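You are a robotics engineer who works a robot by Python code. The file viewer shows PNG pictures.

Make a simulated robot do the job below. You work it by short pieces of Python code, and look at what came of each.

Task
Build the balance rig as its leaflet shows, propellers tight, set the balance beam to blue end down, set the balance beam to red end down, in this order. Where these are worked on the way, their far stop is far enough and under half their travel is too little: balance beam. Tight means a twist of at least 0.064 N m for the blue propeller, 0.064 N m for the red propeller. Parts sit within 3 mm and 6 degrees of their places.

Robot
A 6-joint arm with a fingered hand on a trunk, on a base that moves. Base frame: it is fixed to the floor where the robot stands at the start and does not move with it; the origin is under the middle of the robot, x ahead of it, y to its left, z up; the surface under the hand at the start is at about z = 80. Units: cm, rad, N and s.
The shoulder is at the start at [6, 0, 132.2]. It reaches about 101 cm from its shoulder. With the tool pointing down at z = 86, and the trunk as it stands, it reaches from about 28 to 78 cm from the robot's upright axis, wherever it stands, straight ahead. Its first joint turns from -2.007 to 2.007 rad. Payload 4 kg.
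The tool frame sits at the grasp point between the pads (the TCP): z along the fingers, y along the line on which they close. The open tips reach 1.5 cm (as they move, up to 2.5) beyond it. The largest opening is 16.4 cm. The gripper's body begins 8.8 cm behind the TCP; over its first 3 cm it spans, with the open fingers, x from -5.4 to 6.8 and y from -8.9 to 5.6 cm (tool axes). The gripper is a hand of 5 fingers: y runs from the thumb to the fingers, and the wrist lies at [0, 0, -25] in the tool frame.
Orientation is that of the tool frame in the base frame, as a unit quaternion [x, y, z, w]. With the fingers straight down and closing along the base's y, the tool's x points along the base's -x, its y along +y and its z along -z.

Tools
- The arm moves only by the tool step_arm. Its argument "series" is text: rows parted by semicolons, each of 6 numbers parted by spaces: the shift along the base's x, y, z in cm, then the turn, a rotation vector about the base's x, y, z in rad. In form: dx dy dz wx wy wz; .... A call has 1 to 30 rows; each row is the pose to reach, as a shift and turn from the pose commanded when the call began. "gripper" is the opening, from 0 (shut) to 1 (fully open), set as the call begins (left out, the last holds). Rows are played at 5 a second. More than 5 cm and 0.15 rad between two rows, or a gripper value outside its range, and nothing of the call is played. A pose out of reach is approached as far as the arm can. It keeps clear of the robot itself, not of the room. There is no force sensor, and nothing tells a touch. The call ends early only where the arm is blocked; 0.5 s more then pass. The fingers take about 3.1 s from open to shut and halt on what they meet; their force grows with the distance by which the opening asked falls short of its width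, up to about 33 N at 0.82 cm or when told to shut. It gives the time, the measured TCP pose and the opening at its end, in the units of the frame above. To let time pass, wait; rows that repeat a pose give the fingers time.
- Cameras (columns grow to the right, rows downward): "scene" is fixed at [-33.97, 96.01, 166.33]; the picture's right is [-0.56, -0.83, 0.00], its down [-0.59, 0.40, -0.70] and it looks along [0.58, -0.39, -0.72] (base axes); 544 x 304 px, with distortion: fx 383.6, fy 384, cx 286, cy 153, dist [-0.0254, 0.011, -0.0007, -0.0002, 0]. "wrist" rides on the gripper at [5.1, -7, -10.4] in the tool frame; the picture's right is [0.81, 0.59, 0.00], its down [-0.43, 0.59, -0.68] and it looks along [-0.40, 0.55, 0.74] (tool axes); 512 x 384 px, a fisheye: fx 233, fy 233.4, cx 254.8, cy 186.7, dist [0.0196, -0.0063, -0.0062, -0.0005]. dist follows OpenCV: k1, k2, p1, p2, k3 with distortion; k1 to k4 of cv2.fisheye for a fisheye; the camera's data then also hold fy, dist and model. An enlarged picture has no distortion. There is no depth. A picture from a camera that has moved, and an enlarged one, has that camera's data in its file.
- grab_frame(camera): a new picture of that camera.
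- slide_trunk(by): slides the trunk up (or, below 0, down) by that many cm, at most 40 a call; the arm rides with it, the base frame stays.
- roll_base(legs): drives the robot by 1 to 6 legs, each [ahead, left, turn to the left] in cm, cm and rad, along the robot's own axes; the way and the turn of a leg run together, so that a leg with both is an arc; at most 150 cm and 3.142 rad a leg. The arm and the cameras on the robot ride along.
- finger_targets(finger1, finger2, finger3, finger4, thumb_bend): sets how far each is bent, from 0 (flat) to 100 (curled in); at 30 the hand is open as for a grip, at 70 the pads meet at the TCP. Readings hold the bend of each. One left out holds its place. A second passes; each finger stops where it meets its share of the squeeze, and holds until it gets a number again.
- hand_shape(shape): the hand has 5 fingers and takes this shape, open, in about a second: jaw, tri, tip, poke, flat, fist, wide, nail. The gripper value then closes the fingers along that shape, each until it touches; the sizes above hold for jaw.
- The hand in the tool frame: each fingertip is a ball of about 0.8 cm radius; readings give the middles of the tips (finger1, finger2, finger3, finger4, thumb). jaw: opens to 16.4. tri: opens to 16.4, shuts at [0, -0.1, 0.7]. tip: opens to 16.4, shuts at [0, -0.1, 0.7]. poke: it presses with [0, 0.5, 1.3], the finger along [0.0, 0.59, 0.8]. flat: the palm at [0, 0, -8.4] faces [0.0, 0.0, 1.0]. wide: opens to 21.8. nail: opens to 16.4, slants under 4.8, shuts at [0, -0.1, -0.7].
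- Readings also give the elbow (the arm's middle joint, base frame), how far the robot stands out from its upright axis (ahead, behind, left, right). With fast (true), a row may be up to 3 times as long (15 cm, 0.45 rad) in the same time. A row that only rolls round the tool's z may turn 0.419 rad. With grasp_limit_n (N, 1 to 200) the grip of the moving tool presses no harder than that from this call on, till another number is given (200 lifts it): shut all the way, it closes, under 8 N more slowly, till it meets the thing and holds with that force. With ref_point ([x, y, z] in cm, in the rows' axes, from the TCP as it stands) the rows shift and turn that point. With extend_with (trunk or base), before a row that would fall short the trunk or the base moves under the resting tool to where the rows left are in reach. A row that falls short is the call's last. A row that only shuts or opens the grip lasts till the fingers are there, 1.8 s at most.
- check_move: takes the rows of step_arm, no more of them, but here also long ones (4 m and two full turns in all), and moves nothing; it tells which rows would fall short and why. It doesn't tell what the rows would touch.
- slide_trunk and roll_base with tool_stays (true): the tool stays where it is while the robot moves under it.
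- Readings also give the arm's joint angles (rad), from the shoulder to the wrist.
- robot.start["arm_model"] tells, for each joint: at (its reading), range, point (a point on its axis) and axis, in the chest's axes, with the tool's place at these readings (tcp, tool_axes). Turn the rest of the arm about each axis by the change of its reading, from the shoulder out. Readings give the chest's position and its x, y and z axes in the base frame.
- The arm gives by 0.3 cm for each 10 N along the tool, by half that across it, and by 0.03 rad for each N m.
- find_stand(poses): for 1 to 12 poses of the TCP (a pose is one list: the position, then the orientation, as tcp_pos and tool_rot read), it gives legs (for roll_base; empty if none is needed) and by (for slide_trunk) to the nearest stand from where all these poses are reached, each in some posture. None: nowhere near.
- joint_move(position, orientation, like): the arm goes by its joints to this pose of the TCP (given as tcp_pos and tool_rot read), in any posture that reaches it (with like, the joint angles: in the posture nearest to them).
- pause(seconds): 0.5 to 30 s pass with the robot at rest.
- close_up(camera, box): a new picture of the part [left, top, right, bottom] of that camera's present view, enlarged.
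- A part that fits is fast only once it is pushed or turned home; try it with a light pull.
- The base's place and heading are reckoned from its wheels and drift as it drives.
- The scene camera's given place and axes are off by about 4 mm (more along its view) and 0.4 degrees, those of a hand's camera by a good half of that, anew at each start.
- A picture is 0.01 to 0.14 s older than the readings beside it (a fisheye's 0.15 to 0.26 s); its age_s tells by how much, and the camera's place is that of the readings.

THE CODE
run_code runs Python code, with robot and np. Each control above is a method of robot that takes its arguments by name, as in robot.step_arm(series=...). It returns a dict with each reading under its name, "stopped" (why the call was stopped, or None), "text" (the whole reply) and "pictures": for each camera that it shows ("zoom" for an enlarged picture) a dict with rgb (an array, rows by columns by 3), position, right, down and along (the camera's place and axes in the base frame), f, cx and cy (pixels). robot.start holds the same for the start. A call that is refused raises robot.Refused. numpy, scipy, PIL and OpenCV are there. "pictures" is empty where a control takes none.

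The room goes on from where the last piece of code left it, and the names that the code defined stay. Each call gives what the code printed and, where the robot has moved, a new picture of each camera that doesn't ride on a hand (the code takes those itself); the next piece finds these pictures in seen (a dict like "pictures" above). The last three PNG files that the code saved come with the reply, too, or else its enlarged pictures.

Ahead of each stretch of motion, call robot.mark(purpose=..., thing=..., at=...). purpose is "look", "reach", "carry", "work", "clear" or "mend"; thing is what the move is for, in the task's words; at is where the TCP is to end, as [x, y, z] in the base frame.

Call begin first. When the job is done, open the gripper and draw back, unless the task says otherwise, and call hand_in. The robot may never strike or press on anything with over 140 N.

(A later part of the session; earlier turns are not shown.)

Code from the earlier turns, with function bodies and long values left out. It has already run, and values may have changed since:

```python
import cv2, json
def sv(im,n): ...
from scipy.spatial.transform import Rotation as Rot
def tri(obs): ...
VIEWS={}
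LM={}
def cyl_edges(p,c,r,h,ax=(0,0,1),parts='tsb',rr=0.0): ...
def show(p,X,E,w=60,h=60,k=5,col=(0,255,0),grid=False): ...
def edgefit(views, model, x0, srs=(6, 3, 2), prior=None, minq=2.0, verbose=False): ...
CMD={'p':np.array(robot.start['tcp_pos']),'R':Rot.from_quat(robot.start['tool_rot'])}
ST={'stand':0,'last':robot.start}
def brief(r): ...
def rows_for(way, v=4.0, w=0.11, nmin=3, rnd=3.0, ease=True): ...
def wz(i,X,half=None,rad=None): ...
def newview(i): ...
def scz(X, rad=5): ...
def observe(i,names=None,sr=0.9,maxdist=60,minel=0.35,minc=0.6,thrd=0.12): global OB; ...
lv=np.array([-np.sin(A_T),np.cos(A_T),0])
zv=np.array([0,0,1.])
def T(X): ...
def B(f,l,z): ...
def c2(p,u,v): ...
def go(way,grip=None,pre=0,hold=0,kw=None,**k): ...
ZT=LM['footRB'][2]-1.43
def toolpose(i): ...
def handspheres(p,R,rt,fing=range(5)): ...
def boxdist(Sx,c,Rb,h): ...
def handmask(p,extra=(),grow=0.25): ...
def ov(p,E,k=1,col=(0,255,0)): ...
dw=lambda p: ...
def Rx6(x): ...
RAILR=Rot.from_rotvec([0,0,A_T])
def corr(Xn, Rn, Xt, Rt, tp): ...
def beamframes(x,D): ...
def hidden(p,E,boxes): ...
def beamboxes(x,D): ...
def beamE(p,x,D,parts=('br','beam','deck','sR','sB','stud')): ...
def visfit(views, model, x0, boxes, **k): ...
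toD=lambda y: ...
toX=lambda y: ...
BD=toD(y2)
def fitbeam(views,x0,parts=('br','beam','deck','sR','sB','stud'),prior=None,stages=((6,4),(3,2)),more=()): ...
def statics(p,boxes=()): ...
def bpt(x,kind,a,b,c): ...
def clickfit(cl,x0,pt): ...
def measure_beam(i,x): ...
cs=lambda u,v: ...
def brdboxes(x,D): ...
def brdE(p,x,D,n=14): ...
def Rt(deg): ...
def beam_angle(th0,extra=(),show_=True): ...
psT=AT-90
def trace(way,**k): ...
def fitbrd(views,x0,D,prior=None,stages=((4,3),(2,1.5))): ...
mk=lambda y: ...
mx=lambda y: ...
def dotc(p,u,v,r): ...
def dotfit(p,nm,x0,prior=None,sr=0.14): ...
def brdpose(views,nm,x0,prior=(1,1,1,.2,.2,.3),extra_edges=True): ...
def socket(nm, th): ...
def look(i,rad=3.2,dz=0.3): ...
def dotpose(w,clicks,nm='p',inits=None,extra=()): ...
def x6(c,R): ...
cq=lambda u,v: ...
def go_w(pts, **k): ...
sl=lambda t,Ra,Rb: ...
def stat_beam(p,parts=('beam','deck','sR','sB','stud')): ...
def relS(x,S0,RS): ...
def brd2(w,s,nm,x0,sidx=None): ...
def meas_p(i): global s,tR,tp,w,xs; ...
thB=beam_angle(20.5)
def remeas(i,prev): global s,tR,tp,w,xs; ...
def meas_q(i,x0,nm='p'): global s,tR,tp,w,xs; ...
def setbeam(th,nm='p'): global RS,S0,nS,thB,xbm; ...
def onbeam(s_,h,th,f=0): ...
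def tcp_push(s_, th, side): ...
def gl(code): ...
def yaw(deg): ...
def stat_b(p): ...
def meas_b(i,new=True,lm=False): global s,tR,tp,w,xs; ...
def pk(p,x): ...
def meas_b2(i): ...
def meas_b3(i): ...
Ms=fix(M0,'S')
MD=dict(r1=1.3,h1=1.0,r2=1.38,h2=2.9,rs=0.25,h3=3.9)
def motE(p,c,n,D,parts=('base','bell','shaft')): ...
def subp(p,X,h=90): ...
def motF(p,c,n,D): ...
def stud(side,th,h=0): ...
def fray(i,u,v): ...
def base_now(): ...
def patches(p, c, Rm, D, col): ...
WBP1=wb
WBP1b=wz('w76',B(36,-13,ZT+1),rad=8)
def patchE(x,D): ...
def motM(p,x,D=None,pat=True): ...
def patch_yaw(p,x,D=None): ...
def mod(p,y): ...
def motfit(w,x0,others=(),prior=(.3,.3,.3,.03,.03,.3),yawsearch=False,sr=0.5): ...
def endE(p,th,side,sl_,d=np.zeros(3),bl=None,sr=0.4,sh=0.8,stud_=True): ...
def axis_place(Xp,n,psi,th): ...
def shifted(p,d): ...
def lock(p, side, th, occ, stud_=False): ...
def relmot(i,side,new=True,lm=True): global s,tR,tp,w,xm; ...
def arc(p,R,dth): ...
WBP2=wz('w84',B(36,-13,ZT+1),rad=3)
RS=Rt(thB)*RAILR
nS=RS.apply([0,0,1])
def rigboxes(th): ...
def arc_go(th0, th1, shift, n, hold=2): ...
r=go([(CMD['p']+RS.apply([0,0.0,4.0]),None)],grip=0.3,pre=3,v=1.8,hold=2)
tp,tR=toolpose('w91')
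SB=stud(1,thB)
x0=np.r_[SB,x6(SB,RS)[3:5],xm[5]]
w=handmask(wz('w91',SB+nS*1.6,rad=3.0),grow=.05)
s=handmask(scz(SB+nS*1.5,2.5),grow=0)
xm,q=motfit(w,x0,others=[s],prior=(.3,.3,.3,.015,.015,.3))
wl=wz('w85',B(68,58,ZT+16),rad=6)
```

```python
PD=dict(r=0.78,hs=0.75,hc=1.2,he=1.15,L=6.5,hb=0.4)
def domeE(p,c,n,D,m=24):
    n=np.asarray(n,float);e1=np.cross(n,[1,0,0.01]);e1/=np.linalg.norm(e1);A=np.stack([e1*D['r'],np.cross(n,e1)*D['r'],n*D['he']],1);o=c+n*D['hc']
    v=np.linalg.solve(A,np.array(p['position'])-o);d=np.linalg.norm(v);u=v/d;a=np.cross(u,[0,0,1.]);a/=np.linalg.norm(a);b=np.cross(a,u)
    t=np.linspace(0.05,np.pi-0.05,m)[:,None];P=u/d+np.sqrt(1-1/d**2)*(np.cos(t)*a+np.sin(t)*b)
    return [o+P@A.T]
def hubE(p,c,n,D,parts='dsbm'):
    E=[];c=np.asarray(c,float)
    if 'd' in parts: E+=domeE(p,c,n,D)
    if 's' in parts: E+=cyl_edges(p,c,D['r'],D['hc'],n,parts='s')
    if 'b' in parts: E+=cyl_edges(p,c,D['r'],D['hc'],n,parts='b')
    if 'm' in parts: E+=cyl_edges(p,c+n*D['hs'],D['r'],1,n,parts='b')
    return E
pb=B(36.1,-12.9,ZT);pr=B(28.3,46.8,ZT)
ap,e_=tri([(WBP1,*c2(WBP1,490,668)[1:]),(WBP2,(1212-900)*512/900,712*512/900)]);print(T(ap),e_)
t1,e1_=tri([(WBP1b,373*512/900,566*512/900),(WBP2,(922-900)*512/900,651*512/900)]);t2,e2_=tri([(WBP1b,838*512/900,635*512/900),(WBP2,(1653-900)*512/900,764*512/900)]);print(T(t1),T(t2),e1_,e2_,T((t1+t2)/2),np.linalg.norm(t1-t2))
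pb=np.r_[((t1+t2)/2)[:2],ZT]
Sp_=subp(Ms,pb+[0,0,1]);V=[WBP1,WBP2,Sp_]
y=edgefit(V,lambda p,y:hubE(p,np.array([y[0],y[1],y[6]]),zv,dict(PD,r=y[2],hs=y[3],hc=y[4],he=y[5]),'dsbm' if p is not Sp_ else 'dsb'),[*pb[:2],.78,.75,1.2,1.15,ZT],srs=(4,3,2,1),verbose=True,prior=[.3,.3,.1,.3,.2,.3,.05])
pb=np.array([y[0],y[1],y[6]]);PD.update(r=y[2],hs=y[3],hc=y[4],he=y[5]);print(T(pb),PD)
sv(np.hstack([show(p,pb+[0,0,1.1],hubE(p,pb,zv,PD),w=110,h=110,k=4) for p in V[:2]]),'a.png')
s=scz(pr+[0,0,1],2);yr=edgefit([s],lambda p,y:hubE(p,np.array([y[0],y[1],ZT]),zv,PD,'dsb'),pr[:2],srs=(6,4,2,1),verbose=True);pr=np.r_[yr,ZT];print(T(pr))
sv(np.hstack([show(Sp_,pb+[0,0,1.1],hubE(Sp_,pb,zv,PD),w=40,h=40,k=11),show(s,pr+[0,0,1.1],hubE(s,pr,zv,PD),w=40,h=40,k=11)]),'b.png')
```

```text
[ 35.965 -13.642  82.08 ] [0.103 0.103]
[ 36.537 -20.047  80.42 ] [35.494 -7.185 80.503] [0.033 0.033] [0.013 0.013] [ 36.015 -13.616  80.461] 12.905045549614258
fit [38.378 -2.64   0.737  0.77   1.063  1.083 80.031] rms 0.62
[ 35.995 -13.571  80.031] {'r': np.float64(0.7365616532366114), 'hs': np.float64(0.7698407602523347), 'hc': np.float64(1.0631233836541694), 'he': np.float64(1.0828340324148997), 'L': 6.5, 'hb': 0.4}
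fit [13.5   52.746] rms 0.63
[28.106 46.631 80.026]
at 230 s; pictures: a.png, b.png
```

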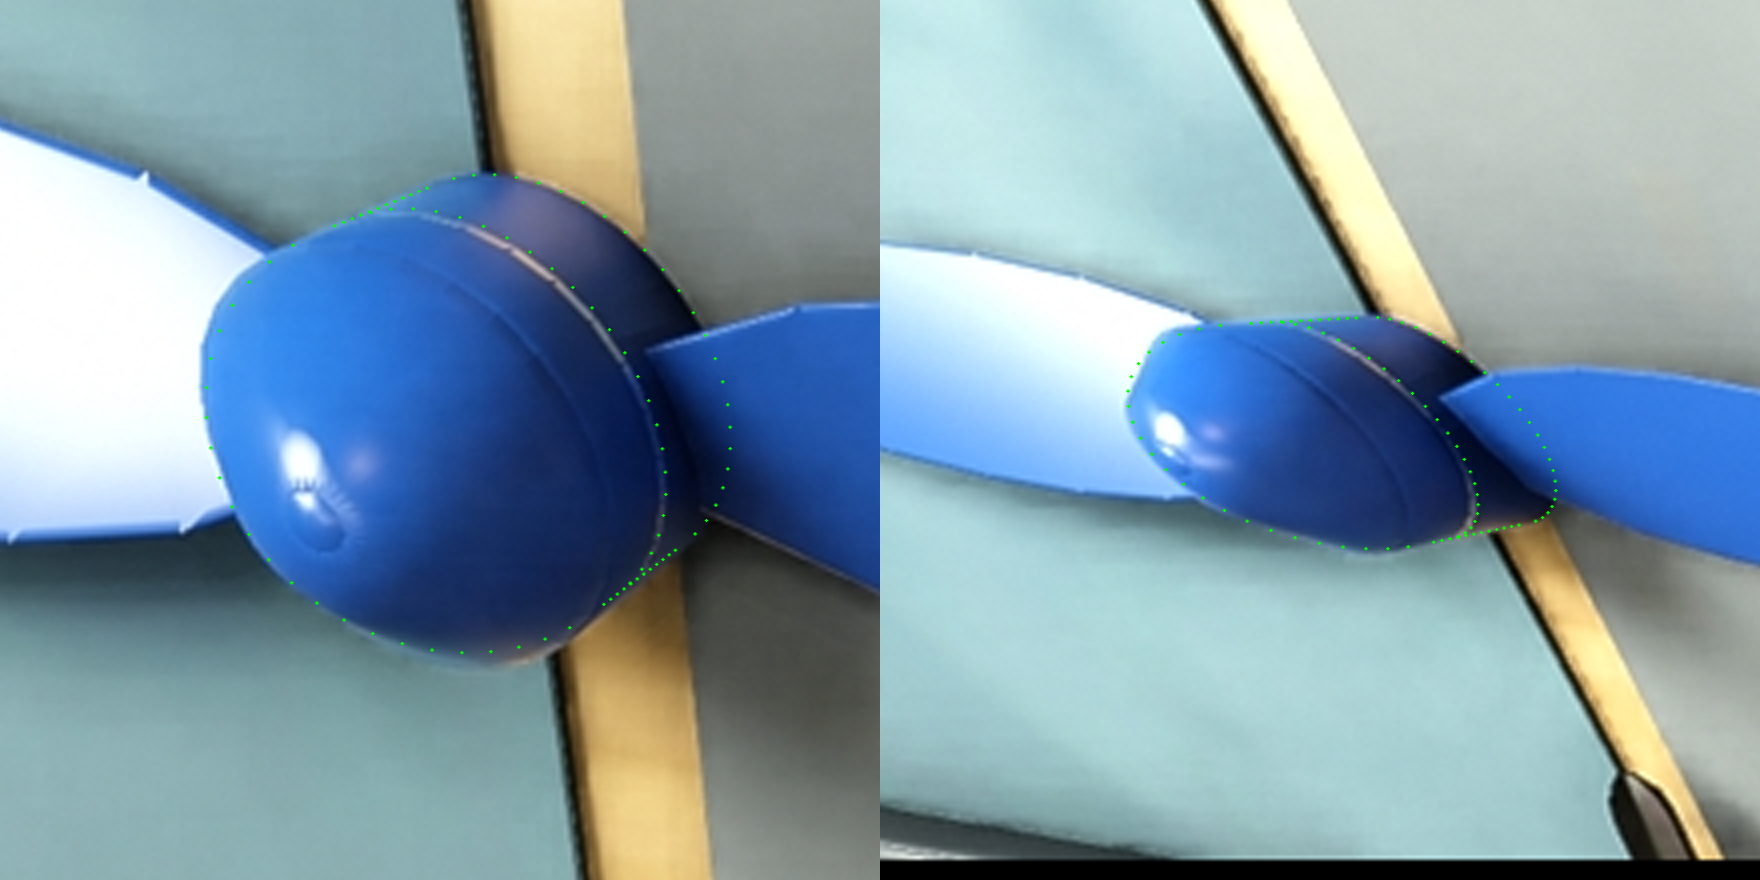

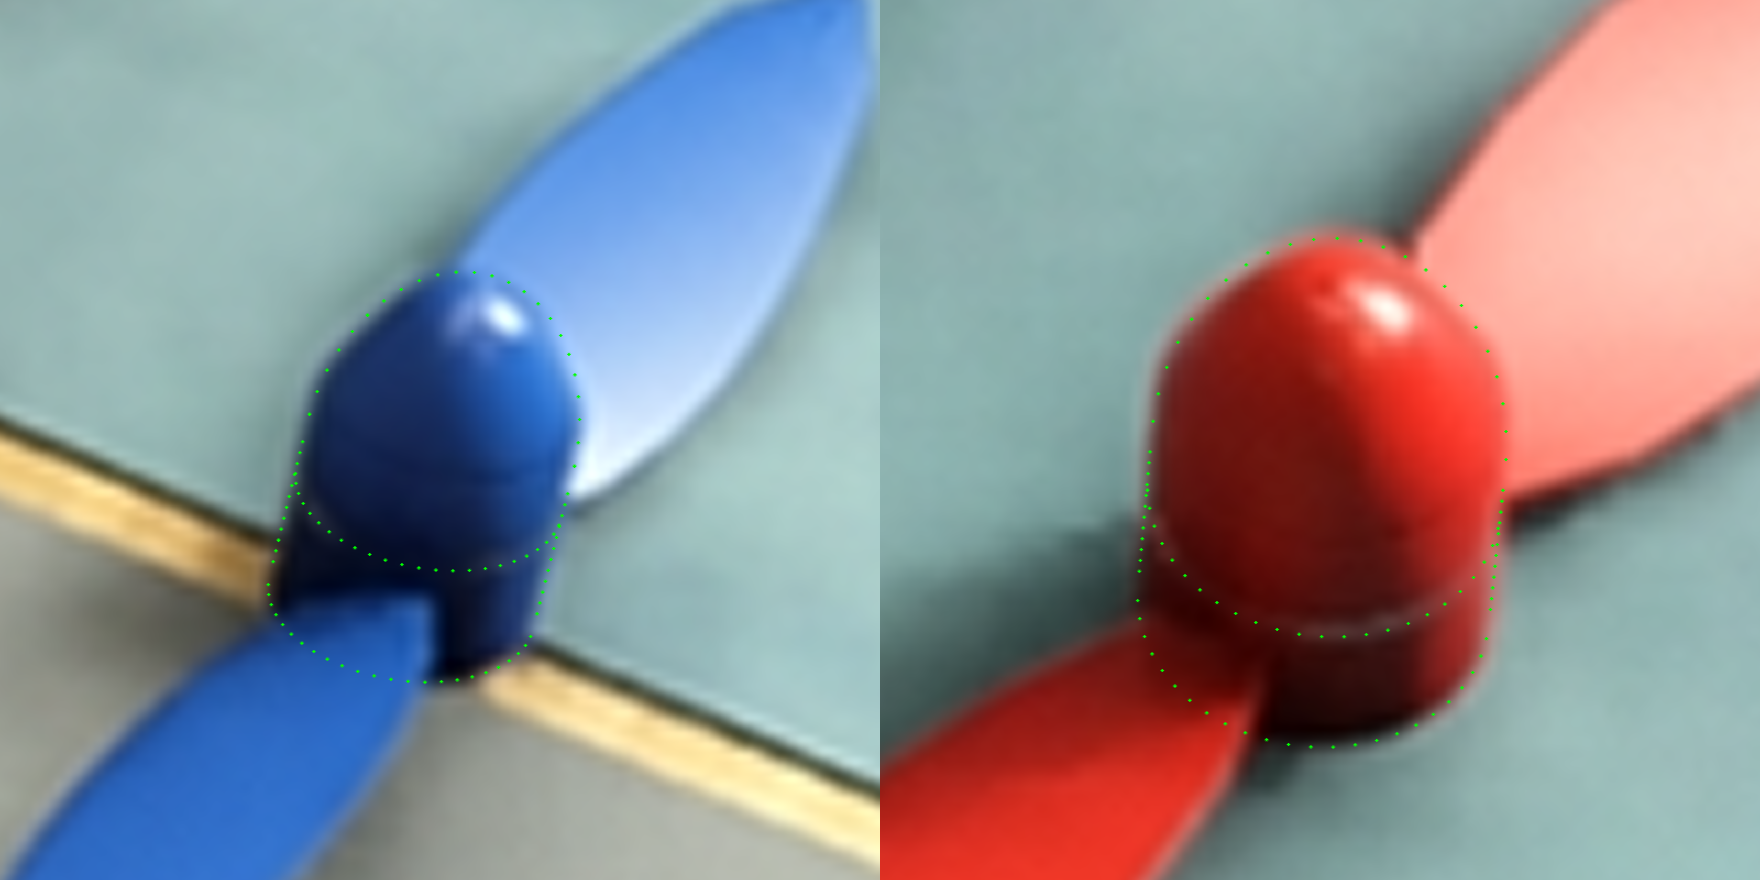

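```python
psP=psT+12.6;RP=yaw(psP);gP=pb+[0,0,1.03+0.65]
robot.mark(purpose='reach',thing='blue propeller',at=[float(a) for a in gP])
r=robot.hand_shape(shape='tri');brief(r)
Rc0=CMD['R'];ST['off']=np.array([0,0.1,-0.1])
way=[(B(42.5,70,102),sl(.35,Rc0,RP)),(B(42.5,46,107),sl(.8,Rc0,RP)),(B(41,22,104),RP),(gP+[0,0,8]+2*lv,RP),(gP+[0,0,3.5],RP),(gP+[0,0,1.2],RP)]
rows,_,_=rows_for([(p-ST['off'],R) for p,R in way],v=4.8,rnd=3);print(len(rows))
def clear(rows,rts,th):
    o=[]
    for rw,rt in zip(rows,rts):
        p=CMD['p']+rw[:3];R=Rot.from_rotvec(rw[3:])*CMD['R'];Sx=np.vstack([handspheres(p,R,rt,(1,2,4)),handspheres(p,R,10.5,(0,3))])
        o.append(round(float(min(boxdist(Sx,*b) for b in rigboxes(th)+[(stud(1,th,1.7),(Rt(th)*RAILR).as_matrix(),[1.4,1.4,1.7])])),1))
    return o
print(clear(rows,[max(2.3,9-0.45*k) for k in range(30)],thB))
trace([(p-ST['off'],R) for p,R in way],v=4.8,rnd=3)
```

```text
t 230.7 tcp [18.52, 86.57, 93.61] err [-0.063 -0.022  0.02 ] [ 6.017  0.286 -4.48 ] open 15.89 stopped None
  q [-1.295, 1.208, 0.0, 1.084, -0.213, 1.159, 0.279] bend [14.0, 31.0, 31.0, 14.0, 31.0] chest [-8.56, 30.22, 132.08]
28
[4.7, 4.2, 4.2, 4.5, 5.3, 5.6, 4.8, 2.6, 2.9, 4.1, 3.2, 1.9, 5.1, 6.8, 9.9, 13.4, 16.9, 20.6, 24.6, 28.8, 33.1, 37.5, 41.8, 45.0, 46.8, 47.8, 48.1, 48.2]
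1 [42.7 77.3 93.9] [-1.289  1.216  1.071 -0.211  1.173  0.275] 0.0
2 [42.7 76.5 94.8] [-1.279  1.167  1.139 -0.205  1.142  0.291] 0.0
3 [42.6 75.1 96.4] [-1.261  1.09   1.242 -0.196  1.097  0.313] 0.0
4 [42.6 73.1 98.5] [-1.235  0.99   1.37  -0.182  1.042  0.341] 0.0
5 [ 42.5  70.5 101.1] [-1.199  0.87   1.514 -0.164  0.981  0.368] 0.0
6 [ 42.5  66.6 102.8] [-1.145  0.755  1.675 -0.155  0.901  0.378] 0.0
7 [ 42.5  62.  103.7] [-1.078  0.656  1.825 -0.151  0.82   0.368] 0.0
8 [ 42.5  57.4 104.7] [-1.     0.563  1.956 -0.144  0.75   0.344] 0.0
9 [ 42.5  52.9 105.6] [-0.912  0.477  2.07  -0.132  0.691  0.302] 0.0
10 [ 42.5  48.3 106.6] [-0.811  0.397  2.168 -0.113  0.645  0.24 ] 0.0
11 [ 42.3  43.8 106.8] [-0.702  0.342  2.247 -0.097  0.598  0.159] 0.0
12 [ 42.   39.2 106.3] [-0.586  0.317  2.31  -0.09   0.546  0.063] 0.0
13 [ 41.8  34.5 105.7] [-0.458  0.304  2.355 -0.077  0.502 -0.051] 0.0
14 [ 41.5  29.9 105.1] [-0.322  0.304  2.381 -0.056  0.467 -0.18 ] 0.0
15 [ 41.2  25.3 104.5] [-0.182  0.317  2.385 -0.029  0.442 -0.321] 0.0
16 [ 40.8  20.8 103.6] [-0.049  0.352  2.372 -0.007  0.419 -0.458] 0.0
17 [ 40.2  16.6 101.8] [ 0.069  0.414  2.345 -0.006  0.384 -0.576] 0.0
18 [ 39.5  12.3 100. ] [ 0.181  0.484  2.301 -0.006  0.357 -0.687] 0.0
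19 [38.9  8.1 98.2] [ 0.285  0.557  2.242 -0.007  0.342 -0.791] 0.0
20 [38.3  3.9 96.4] [ 0.38   0.634  2.168 -0.007  0.339 -0.885] 0.0
21 [37.6 -0.4 94.6] [ 0.466  0.712  2.081 -0.006  0.348 -0.971] 0.0
22 [37.  -4.6 92.8] [ 0.542  0.792  1.981 -0.006  0.368 -1.048] 0.0
23 [36.4 -8.7 91.1] [ 0.608  0.872  1.871 -0.006  0.398 -1.115] 0.0
24 [ 36.  -11.6  89.1] [ 0.649  0.949  1.776 -0.005  0.416 -1.156] 0.0
25 [ 36.  -13.   86.7] [ 0.666  1.023  1.705 -0.005  0.412 -1.173] 0.0
26 [ 36.  -13.6  84.7] [ 0.673  1.079  1.658 -0.005  0.404 -1.179] 0.0
27 [ 36.  -13.7  83.4] [ 0.674  1.111  1.635 -0.005  0.394 -1.18 ] 0.0
28 [ 36.  -13.7  83. ] [ 0.674  1.122  1.628 -0.006  0.391 -1.18 ] 0.0
every row is in reach
fingertips at the last pose, as now bent (base frame): [[30.3, 4.7, 83.4], [42.1, 5.3, 82.4], [47.2, -3.8, 82.2], [40.5, -13.6, 83.3], [30.6, -7.1, 82.2]]
at 231 s; pictures: scene
```

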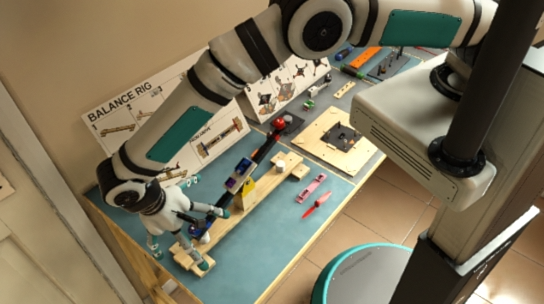

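```python
r=go_w(way,grip=0.183,v=4.8,rnd=3,hold=2);print(r['fingertips'])
ST['wv']='w92';newview('w92');im=observe('w92');tp,tR=toolpose('w92');print('tp',T(tp),T(gP))
w=handmask(wz('w92',pb+[0,0,1.1],rad=2.2),grow=0.05)
y=edgefit([w],lambda p,y:hubE(p,np.array([y[0],y[1],pb[2]]),zv,PD),pb[:2],srs=(4,2,1),verbose=True);print(T(np.r_[y,0]),T(pb))
sv(ov(w,hubE(w,np.r_[y,pb[2]],zv,PD),2),'a.png')
sv(cv2.resize(VIEWS['w92']['rgb'],None,fx=2,fy=2,interpolation=cv2.INTER_CUBIC),'c.png')
```

```text
t 237.5 tcp [38.35, -2.64, 82.88] err [-0.028  0.1   -0.131] [ 6.613 -8.507 -2.603] open 2.99 stopped None
  q [0.675, 1.119, 0.0, 1.641, 0.026, 0.38, -1.211] bend [0.0, 63.0, 63.0, 0.0, 63.0] chest [-8.43, 29.81, 132.08]
[[11.14, -3.64, -0.92], [1.22, 1.77, 0.6], [-1.34, 1.78, 0.55], [-11.01, -3.57, -0.92], [-0.02, -2.35, 0.71]]
pnp w92 [ 0.04   0.02  -0.033] [-0.533  1.315  1.246] {'op1': 0.01, 'gR': 0.0, 'gB': 0.0}
tp [ 35.945 -13.55   82.912] [ 35.995 -13.571  81.711]
fit [38.392 -2.614] rms 0.46
[ 36.016 -13.55    0.   ] [ 35.995 -13.571  80.031]
at 238 s; pictures: scene, a.png, c.png
```

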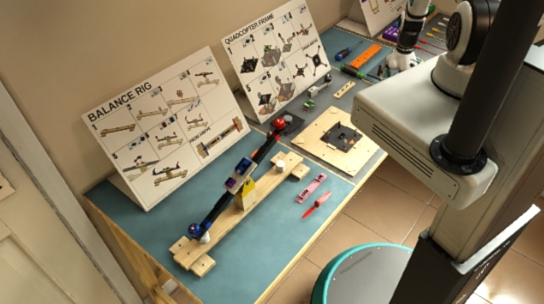

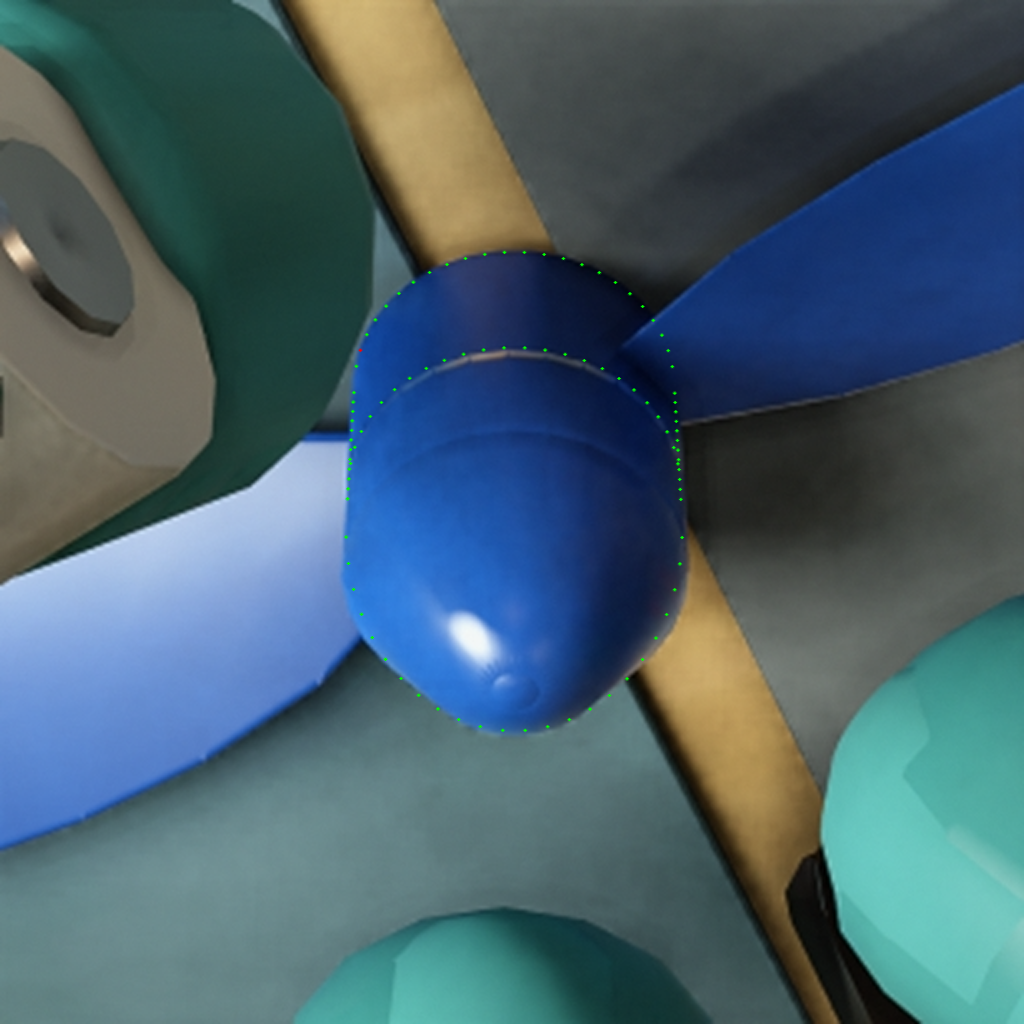

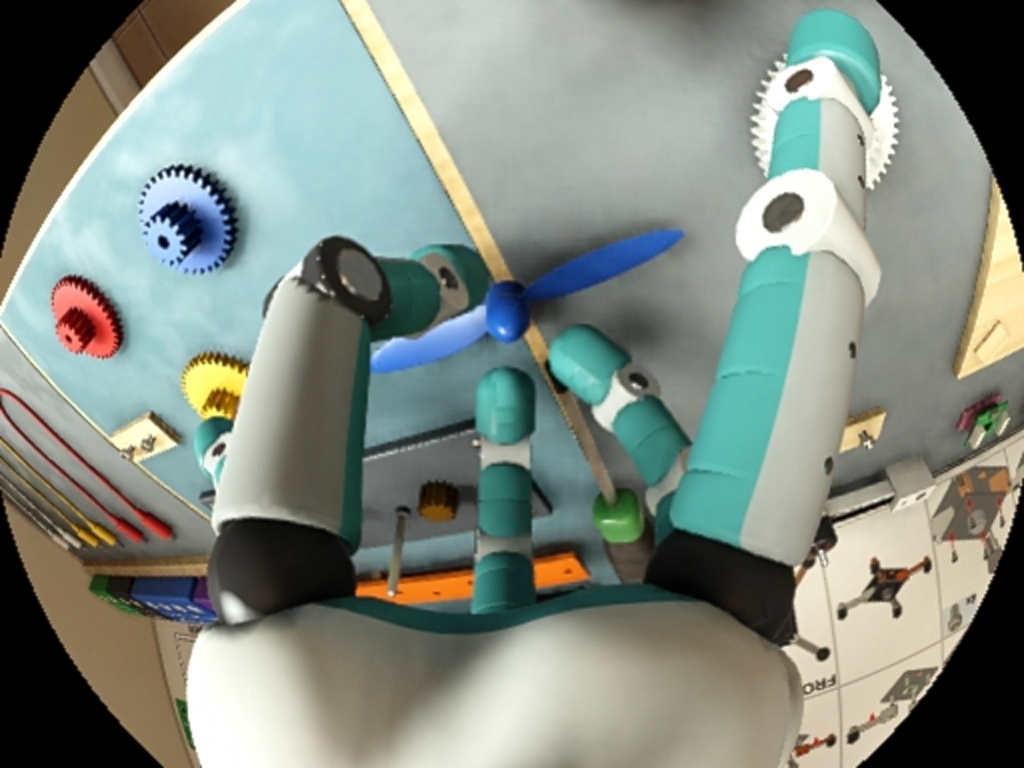

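```python
import inspect
print('CMD',CMD['p'], CMD['R'].as_quat() if 'R' in CMD else CMD.keys())
print('tp',tp,'gP',gP,'pb',pb)
print('ST',{k:(v if np.size(v)<8 else '...') for k,v in ST.items()})
print('PD',PD,'MD',MD)
```

```text
CMD [38.378 -2.74  83.011] [0.505 0.863 0.    0.   ]
tp [38.324 -2.634 82.912] gP [38.378 -2.64  81.711] pb [38.378 -2.64  80.031]
ST {'stand': 2, 'last': {'stopped': None, 'text': "time: 237.5\ntcp_pos: [38.35, -2.64, 82.88]\ntool_rot: [0.506, 0.862, 0.005, 0.002]\nopening: 2.99\nshape: tri\nbend: [0.0, 63.0, 63.0, 0.0, 63.0]\nfingertips: [[11.14, -3.64, -0.92], [1.22, 1.77, 0.6], [-1.34, 1.78, 0.55], [-11.01, -3.57, -0.92], [-0.02, -2.35, 0.71]]\njoint angles: [0.675, 1.119, 0.0, 1.641, 0.026, 0.38, -1.211]\nelbow: [23.37, 8.68, 144.12]\njoints allow a turn about the tool's z of: [4.189, -1.745]\ntrunk travel left (down, up): [-85.0, 14.0]\nrobot x, y, heading: [-8.61, 29.85, -0.005]\nstands out: [53.7, 34.2, 31.6, 45.2]\nchest position: [-8.43, 29.81, 132.08]\nchest axes: [[1.0, -0.0009, -0.0015], [0.0009, 1.0, 0.0006], [0.0015, -0.0006, 1.0]]", 'time': 237.5, 'tcp_pos': [38.35, -2.64, 82.88], 'tool_rot': [0.506, 0.862, 0.005, 0.002], 'opening': 2.99, 'shape': 'tri', 'bend': [0.0, 63.0, 63.0, 0.0, 63.0], 'fingertips': [[11.14, -3.64, -0.92], [1.22, 1.77, 0.6], [-1.34, 1.78, 0.55], [-11.01, -3.57, -0.92], [-0.02, -2.35, 0.71]], 'joint angles': [0.675, 1.119, 0.0, 1.641, 0.026, 0.38, -1.211], 'elbow': [23.37, 8.68, 144.12], "joints allow a turn about the tool's z of": [4.189, -1.745], 'trunk travel left (down, up)': [-85.0, 14.0], 'robot x, y, heading': [-8.61, 29.85, -0.005], 'stands out': [53.7, 34.2, 31.6, 45.2], 'chest position': [-8.43, 29.81, 132.08], 'chest axes': [[1.0, -0.0009, -0.0015], [0.0009, 1.0, 0.0006], [0.0015, -0.0006, 1.0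]], 'pictures': {}}, 'wv': 'w92', 'off': array([ 0. ,  0.1, -0.1])}
PD {'r': np.float64(0.7365616532366114), 'hs': np.float64(0.7698407602523347), 'hc': np.float64(1.0631233836541694), 'he': np.float64(1.0828340324148997), 'L': 6.5, 'hb': 0.4} MD {'r1': np.float64(1.3579860358506735), 'h1': np.float64(1.02884553869667), 'r2': np.float64(1.392197852925999), 'h2': 2.68, 'rs': 0.25, 'h3': 3.4, 'pa': np.float64(0.5756755365985499), 'pb': np.float64(1.0602255979105166), 'pw': np.float64(0.17340587423257048), 'pz': np.float64(2.715815684497791)}
at 238 s; pictures: none, as the robot has not moved
```

```python
w=robot.grab_frame(camera='wrist')['pictures']['wrist']
sv(cv2.resize(w['rgb'],None,fx=2,fy=2,interpolation=cv2.INTER_CUBIC),'a.png')
w=wz('w92',pb+[0,0,1],rad=3)
sv(cv2.resize(w['rgb'],None,fx=2,fy=2,interpolation=cv2.INTER_CUBIC),'b.png')
```

```text
at 238 s; pictures: a.png, b.png
```

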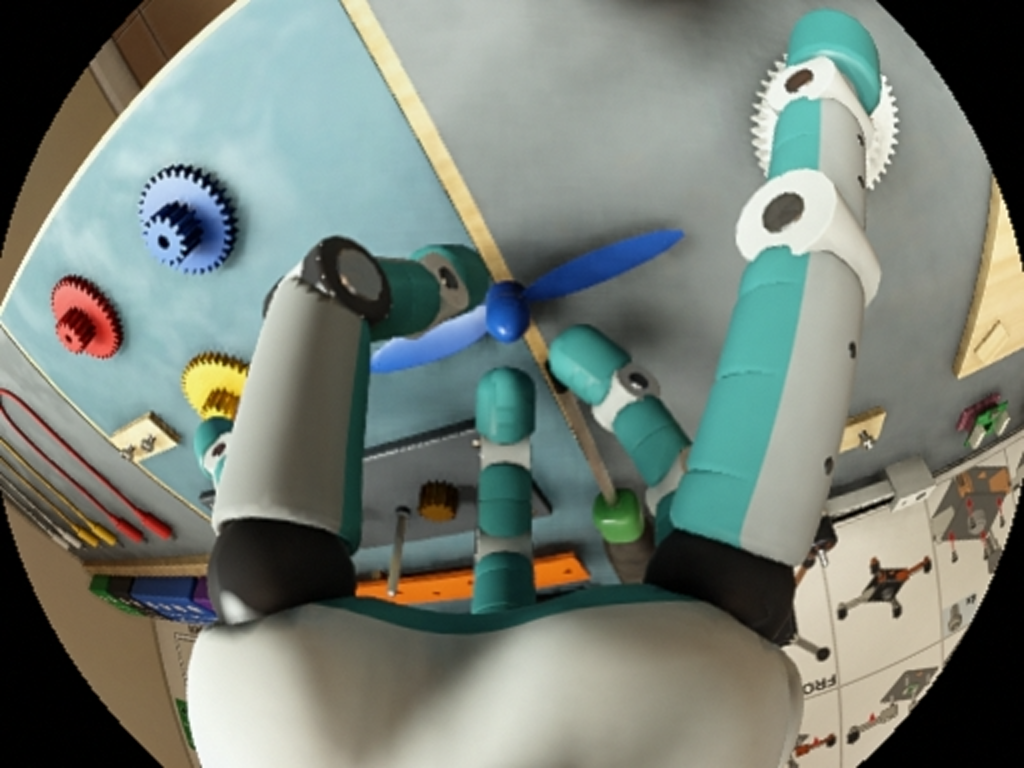

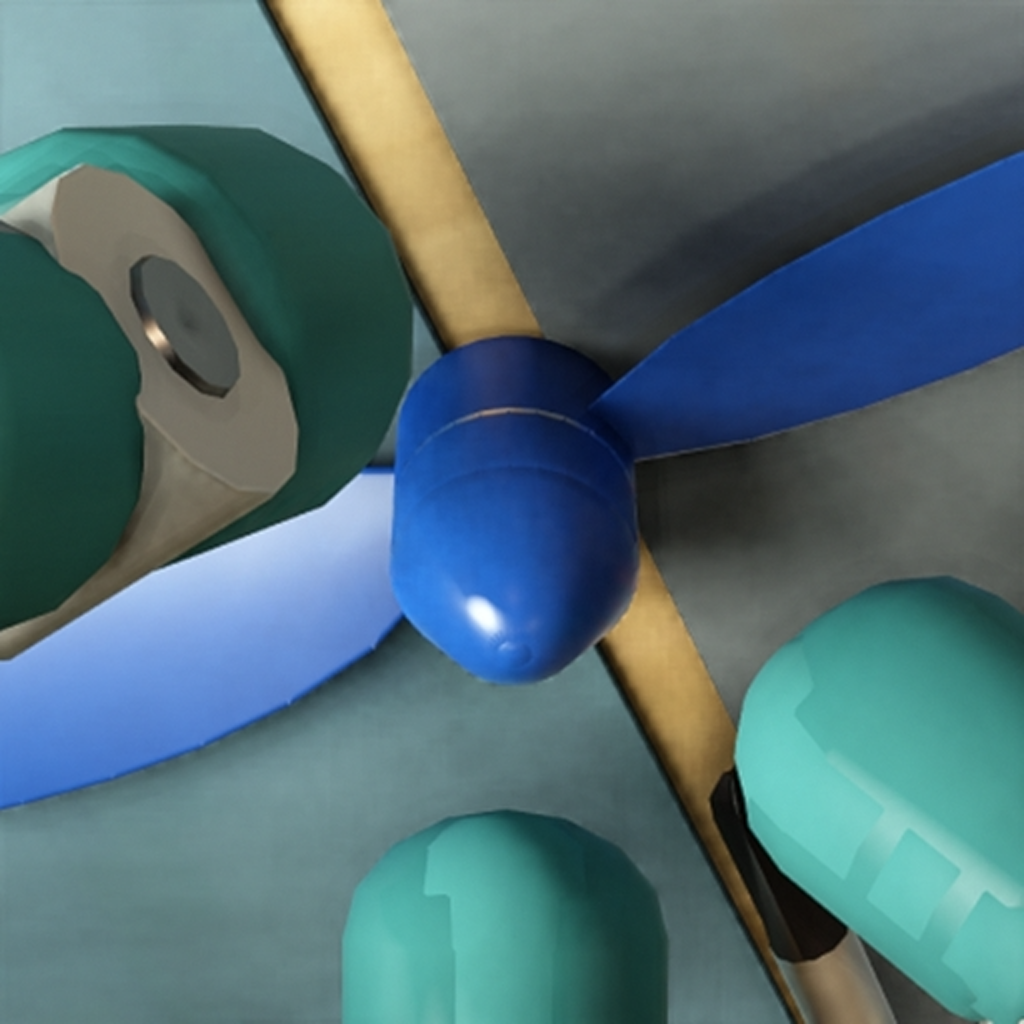

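```python
ST['off']=tp-CMD['p'];print(ST['off'])
gP2=B(36.016,-13.55,ZT)+[0,0,1.68];print(gP2)
robot.mark(purpose='reach',thing='blue propeller',at=[float(a) for a in gP2])
r=go_w([(gP2,None)],v=0.6,hold=2)
ST['wv']='w93';newview('w93');sheet_=observe('w93');tp,tR=toolpose('w93');print('tp',T(tp),tR.apply([0,0,1]))
w=handmask(wz('w93',pb+[0,0,1],rad=2.5),grow=.05)
y=edgefit([w],lambda p,y:hubE(p,np.r_[y,ZT],zv,PD,'dsbm'),B(36.016,-13.55,ZT)[:2],srs=(2,1,1),verbose=True)
print('hub',T(np.r_[y,ZT]),'inhand',tR.inv().apply(np.r_[y,ZT]-tp))
sv(ov(w,hubE(w,np.r_[y,ZT],zv,PD,'dsbm'),2),'a.png')
print(r['fingertips'])
```

```text
[-0.054  0.105 -0.099]
[38.392 -2.614 81.706]
t 238.6 tcp [38.53, -2.72, 81.73] err [ 0.084 -0.001 -0.075] [ 6.613 -8.507 -2.603] open 2.99 stopped None
  q [0.675, 1.148, 0.0, 1.616, 0.028, 0.374, -1.211] bend [0.0, 63.0, 63.0, 0.0, 63.0] chest [-8.43, 29.81, 132.08]
pnp w93 [ 0.025 -0.016 -0.047] [-1.348 -0.231  2.112] {'gR': 0.01, 'gB': 0.01, 'gW': 0.0}
tp [ 36.026 -13.481  81.716] [ 0.008  0.004 -1.   ]
fit [38.375 -2.624] rms 0.44
hub [ 35.997 -13.555  80.026] inhand [-0.066 -0.059  1.689]
[[11.14, -3.64, -0.92], [1.22, 1.77, 0.6], [-1.34, 1.78, 0.55], [-11.01, -3.57, -0.92], [-0.02, -2.35, 0.71]]
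at 239 s; pictures: scene, a.png
```

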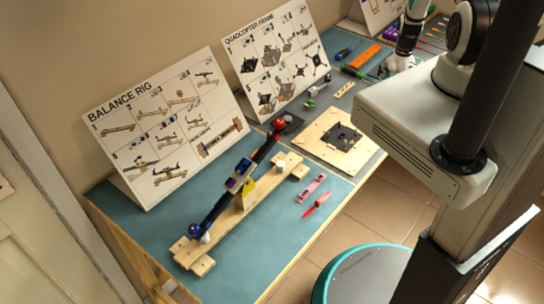

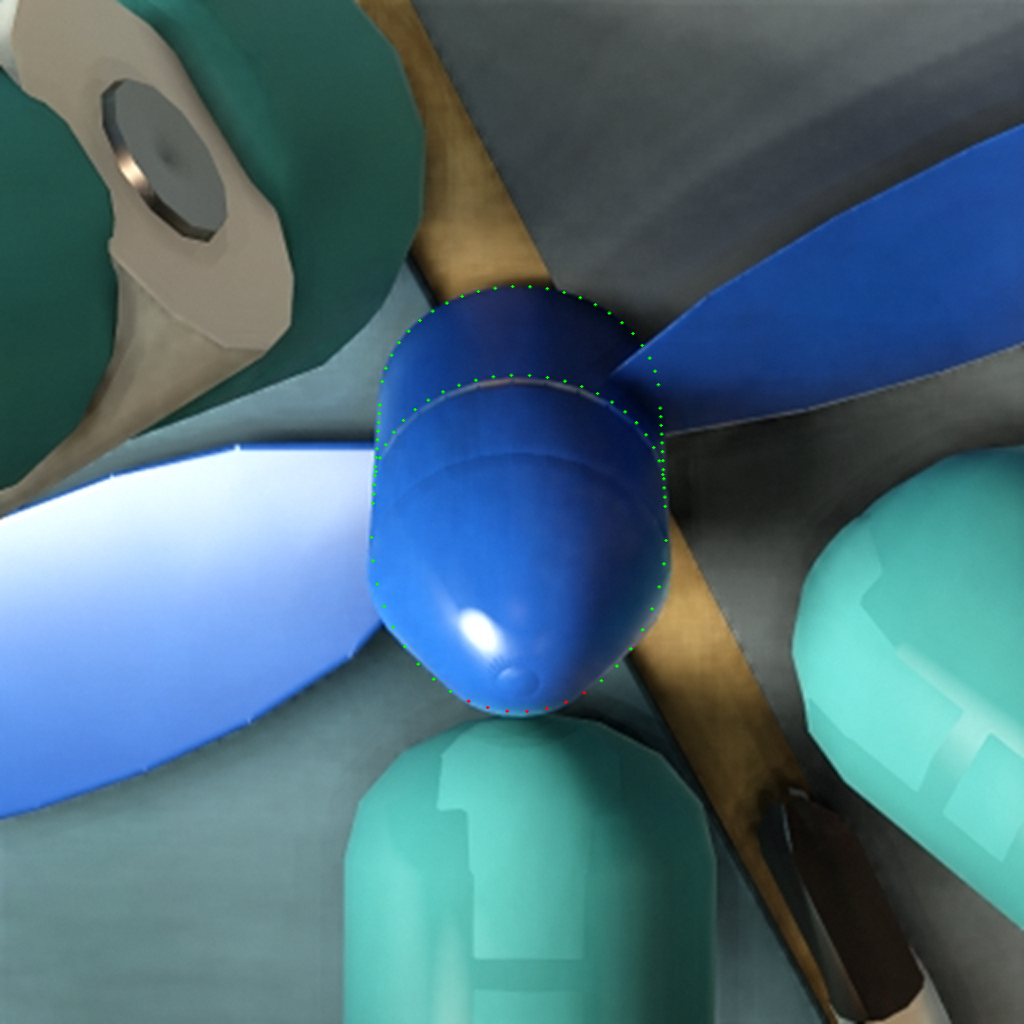

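```python
r=robot.step_arm(series='0 0 0 0 0 0',gripper=0.0,grasp_limit_n=22);brief(r);print(r['fingertips'])
```

```text
t 239.9 tcp [38.52, -2.71, 81.72] err [ 0.074  0.009 -0.085] [ 7.624 -6.78  -2.603] open 1.11 stopped None
  q [0.675, 1.148, 0.0, 1.618, 0.028, 0.374, -1.211] bend [9.0, 68.0, 68.0, 8.0, 68.0] chest [-8.42, 29.81, 132.07]
[[10.74, -3.41, -0.72], [0.87, 1.15, 0.73], [-0.83, 1.17, 0.61], [-10.84, -3.5, -0.74], [0.0, -1.3, 0.58]]
at 240 s; pictures: scene
```

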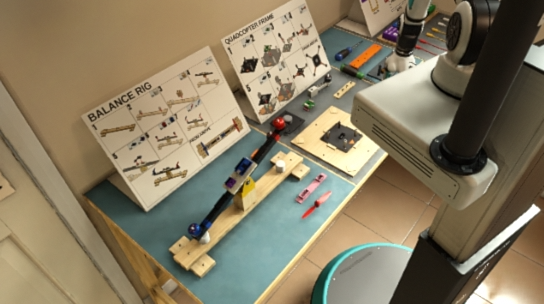

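```python
ST['wv']='w94';newview('w94');sheet_=observe('w94');tp,tR=toolpose('w94');print('tp',T(tp),tR.apply([0,0,1]))
w=handmask(wz('w94',pb+[0,0,1],rad=2.5),grow=.05)
def nrm(a,b): 
    v=np.array([a,b,1.]);return v/np.linalg.norm(v)
y=edgefit([w],lambda p,y:hubE(p,y[:3],nrm(y[3],y[4]),PD,'dsbm'),[38.375,-2.624,ZT,0,0],srs=(3,2,1,1),prior=[.3,.3,.03,.1,.1],verbose=True)
print('hub',T(y[:3]),'inhand',tR.inv().apply(y[:3]-tp),tR.inv().apply(nrm(y[3],y[4])))
sv(ov(w,hubE(w,y[:3],nrm(y[3],y[4]),PD,'dsbm'),2),'a.png')
sv(cv2.resize(VIEWS['w94']['rgb'],None,fx=2,fy=2,interpolation=cv2.INTER_CUBIC),'b.png')
```

```text
pnp w94 [ 0.037 -0.02   0.056] [-2.102 -1.172  0.836] {'gR': 0.01, 'gB': 0.0}
tp [ 36.039 -13.498  81.815] [ 0.008  0.004 -1.   ]
fit [38.431 -2.563 80.029 -0.006 -0.047] rms 0.24
hub [ 36.068 -13.512  80.029] inhand [-0.019  0.009  1.785] [-0.039 -0.019 -0.999]
at 240 s; pictures: a.png, b.png
```

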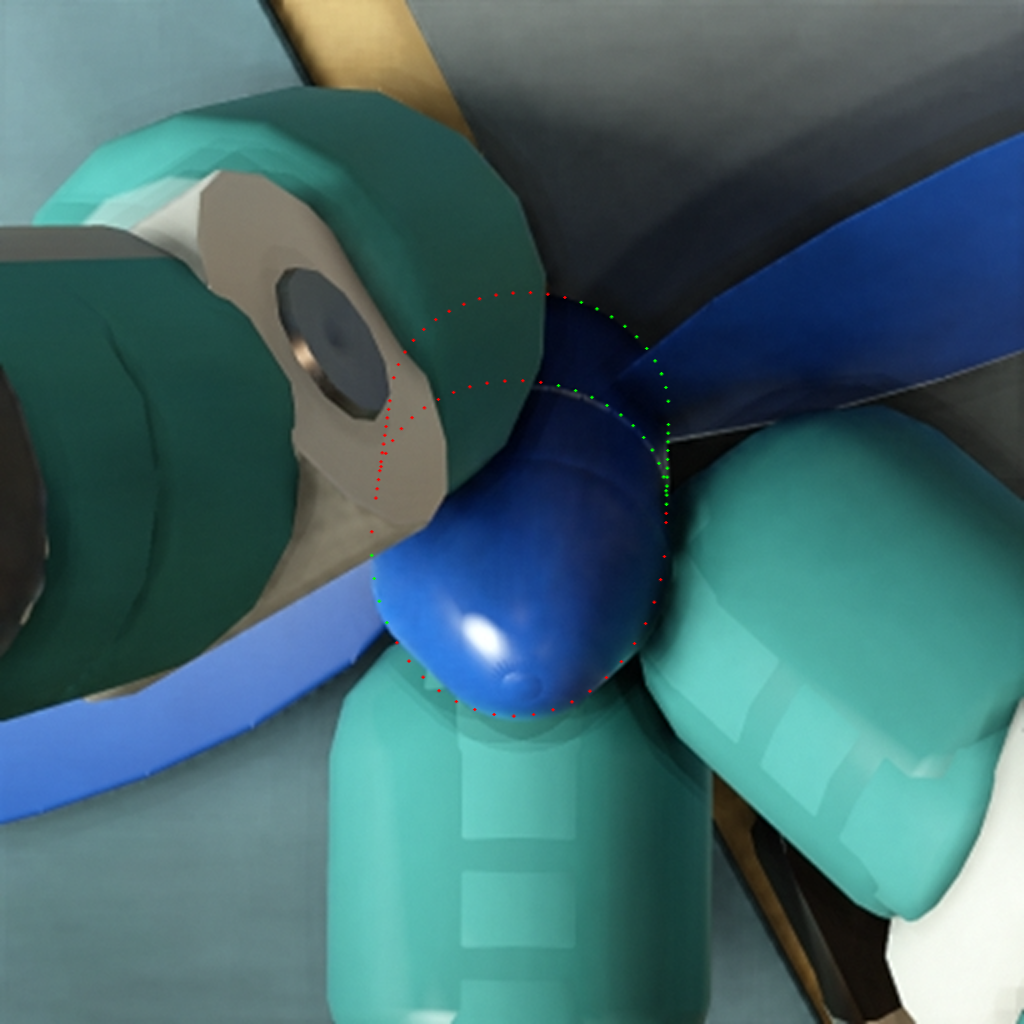

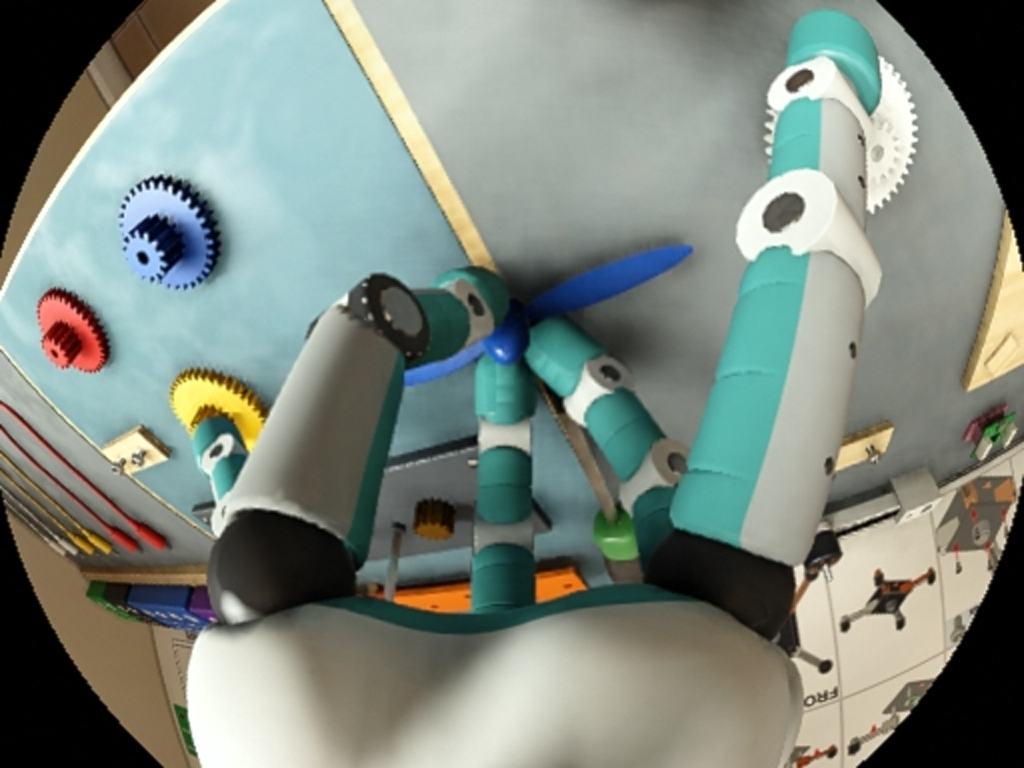

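```python
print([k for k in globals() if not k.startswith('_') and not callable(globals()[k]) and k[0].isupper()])
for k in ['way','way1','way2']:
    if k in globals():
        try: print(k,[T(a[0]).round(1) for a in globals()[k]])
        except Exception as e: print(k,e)
print({k:T(v).round(1) for k,v in LM.items()})
print(BD, thB)
```

```text
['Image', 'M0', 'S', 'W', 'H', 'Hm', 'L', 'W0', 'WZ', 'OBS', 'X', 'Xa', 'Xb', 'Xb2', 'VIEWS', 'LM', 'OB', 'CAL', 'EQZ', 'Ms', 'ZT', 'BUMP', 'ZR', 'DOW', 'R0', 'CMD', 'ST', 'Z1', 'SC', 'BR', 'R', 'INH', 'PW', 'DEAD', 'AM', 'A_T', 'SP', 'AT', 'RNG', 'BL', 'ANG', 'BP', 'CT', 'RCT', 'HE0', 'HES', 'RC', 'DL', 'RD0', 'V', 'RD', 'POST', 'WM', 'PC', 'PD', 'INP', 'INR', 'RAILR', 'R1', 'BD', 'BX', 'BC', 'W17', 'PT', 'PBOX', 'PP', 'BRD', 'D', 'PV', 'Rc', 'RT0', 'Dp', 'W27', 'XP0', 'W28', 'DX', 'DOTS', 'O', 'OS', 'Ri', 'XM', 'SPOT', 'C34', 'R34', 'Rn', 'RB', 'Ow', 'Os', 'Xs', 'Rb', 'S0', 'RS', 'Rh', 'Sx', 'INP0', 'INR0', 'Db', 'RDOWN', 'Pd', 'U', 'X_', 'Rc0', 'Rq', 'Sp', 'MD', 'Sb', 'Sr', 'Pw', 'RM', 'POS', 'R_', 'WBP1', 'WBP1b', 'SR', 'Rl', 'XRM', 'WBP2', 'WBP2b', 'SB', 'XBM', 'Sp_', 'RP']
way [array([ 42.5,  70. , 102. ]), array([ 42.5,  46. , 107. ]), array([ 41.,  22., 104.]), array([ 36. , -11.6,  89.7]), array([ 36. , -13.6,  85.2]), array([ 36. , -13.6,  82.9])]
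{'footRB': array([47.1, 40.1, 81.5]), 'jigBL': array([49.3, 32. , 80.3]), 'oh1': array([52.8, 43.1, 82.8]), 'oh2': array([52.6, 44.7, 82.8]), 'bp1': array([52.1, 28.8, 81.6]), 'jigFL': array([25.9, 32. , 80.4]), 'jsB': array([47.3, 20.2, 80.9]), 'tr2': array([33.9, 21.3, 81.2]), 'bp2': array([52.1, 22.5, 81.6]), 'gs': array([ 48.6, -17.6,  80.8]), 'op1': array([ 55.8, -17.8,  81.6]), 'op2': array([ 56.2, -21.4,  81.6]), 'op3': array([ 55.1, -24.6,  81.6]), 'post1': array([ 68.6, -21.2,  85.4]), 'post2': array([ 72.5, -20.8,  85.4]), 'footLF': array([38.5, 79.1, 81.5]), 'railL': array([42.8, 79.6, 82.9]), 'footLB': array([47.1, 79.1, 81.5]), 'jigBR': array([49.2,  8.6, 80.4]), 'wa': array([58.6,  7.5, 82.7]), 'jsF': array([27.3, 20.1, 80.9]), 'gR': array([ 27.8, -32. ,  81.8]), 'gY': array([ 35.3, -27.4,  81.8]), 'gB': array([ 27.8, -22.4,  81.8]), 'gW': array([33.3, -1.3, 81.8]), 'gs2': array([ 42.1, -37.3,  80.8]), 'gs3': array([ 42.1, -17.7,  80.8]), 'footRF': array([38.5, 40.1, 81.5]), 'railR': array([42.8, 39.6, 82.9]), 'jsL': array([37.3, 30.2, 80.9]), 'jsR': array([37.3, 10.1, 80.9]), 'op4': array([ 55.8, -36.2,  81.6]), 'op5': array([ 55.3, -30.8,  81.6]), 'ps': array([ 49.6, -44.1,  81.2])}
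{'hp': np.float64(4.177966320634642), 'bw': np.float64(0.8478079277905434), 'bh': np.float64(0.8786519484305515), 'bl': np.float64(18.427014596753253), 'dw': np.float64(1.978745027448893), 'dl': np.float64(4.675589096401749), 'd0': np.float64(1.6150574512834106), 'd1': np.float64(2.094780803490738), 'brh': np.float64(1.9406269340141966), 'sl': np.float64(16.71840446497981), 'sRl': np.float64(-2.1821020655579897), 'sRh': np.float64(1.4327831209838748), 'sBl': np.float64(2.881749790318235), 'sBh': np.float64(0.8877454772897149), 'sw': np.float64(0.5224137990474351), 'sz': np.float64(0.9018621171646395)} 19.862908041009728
at 240 s; pictures: none, as the robot has not moved
```

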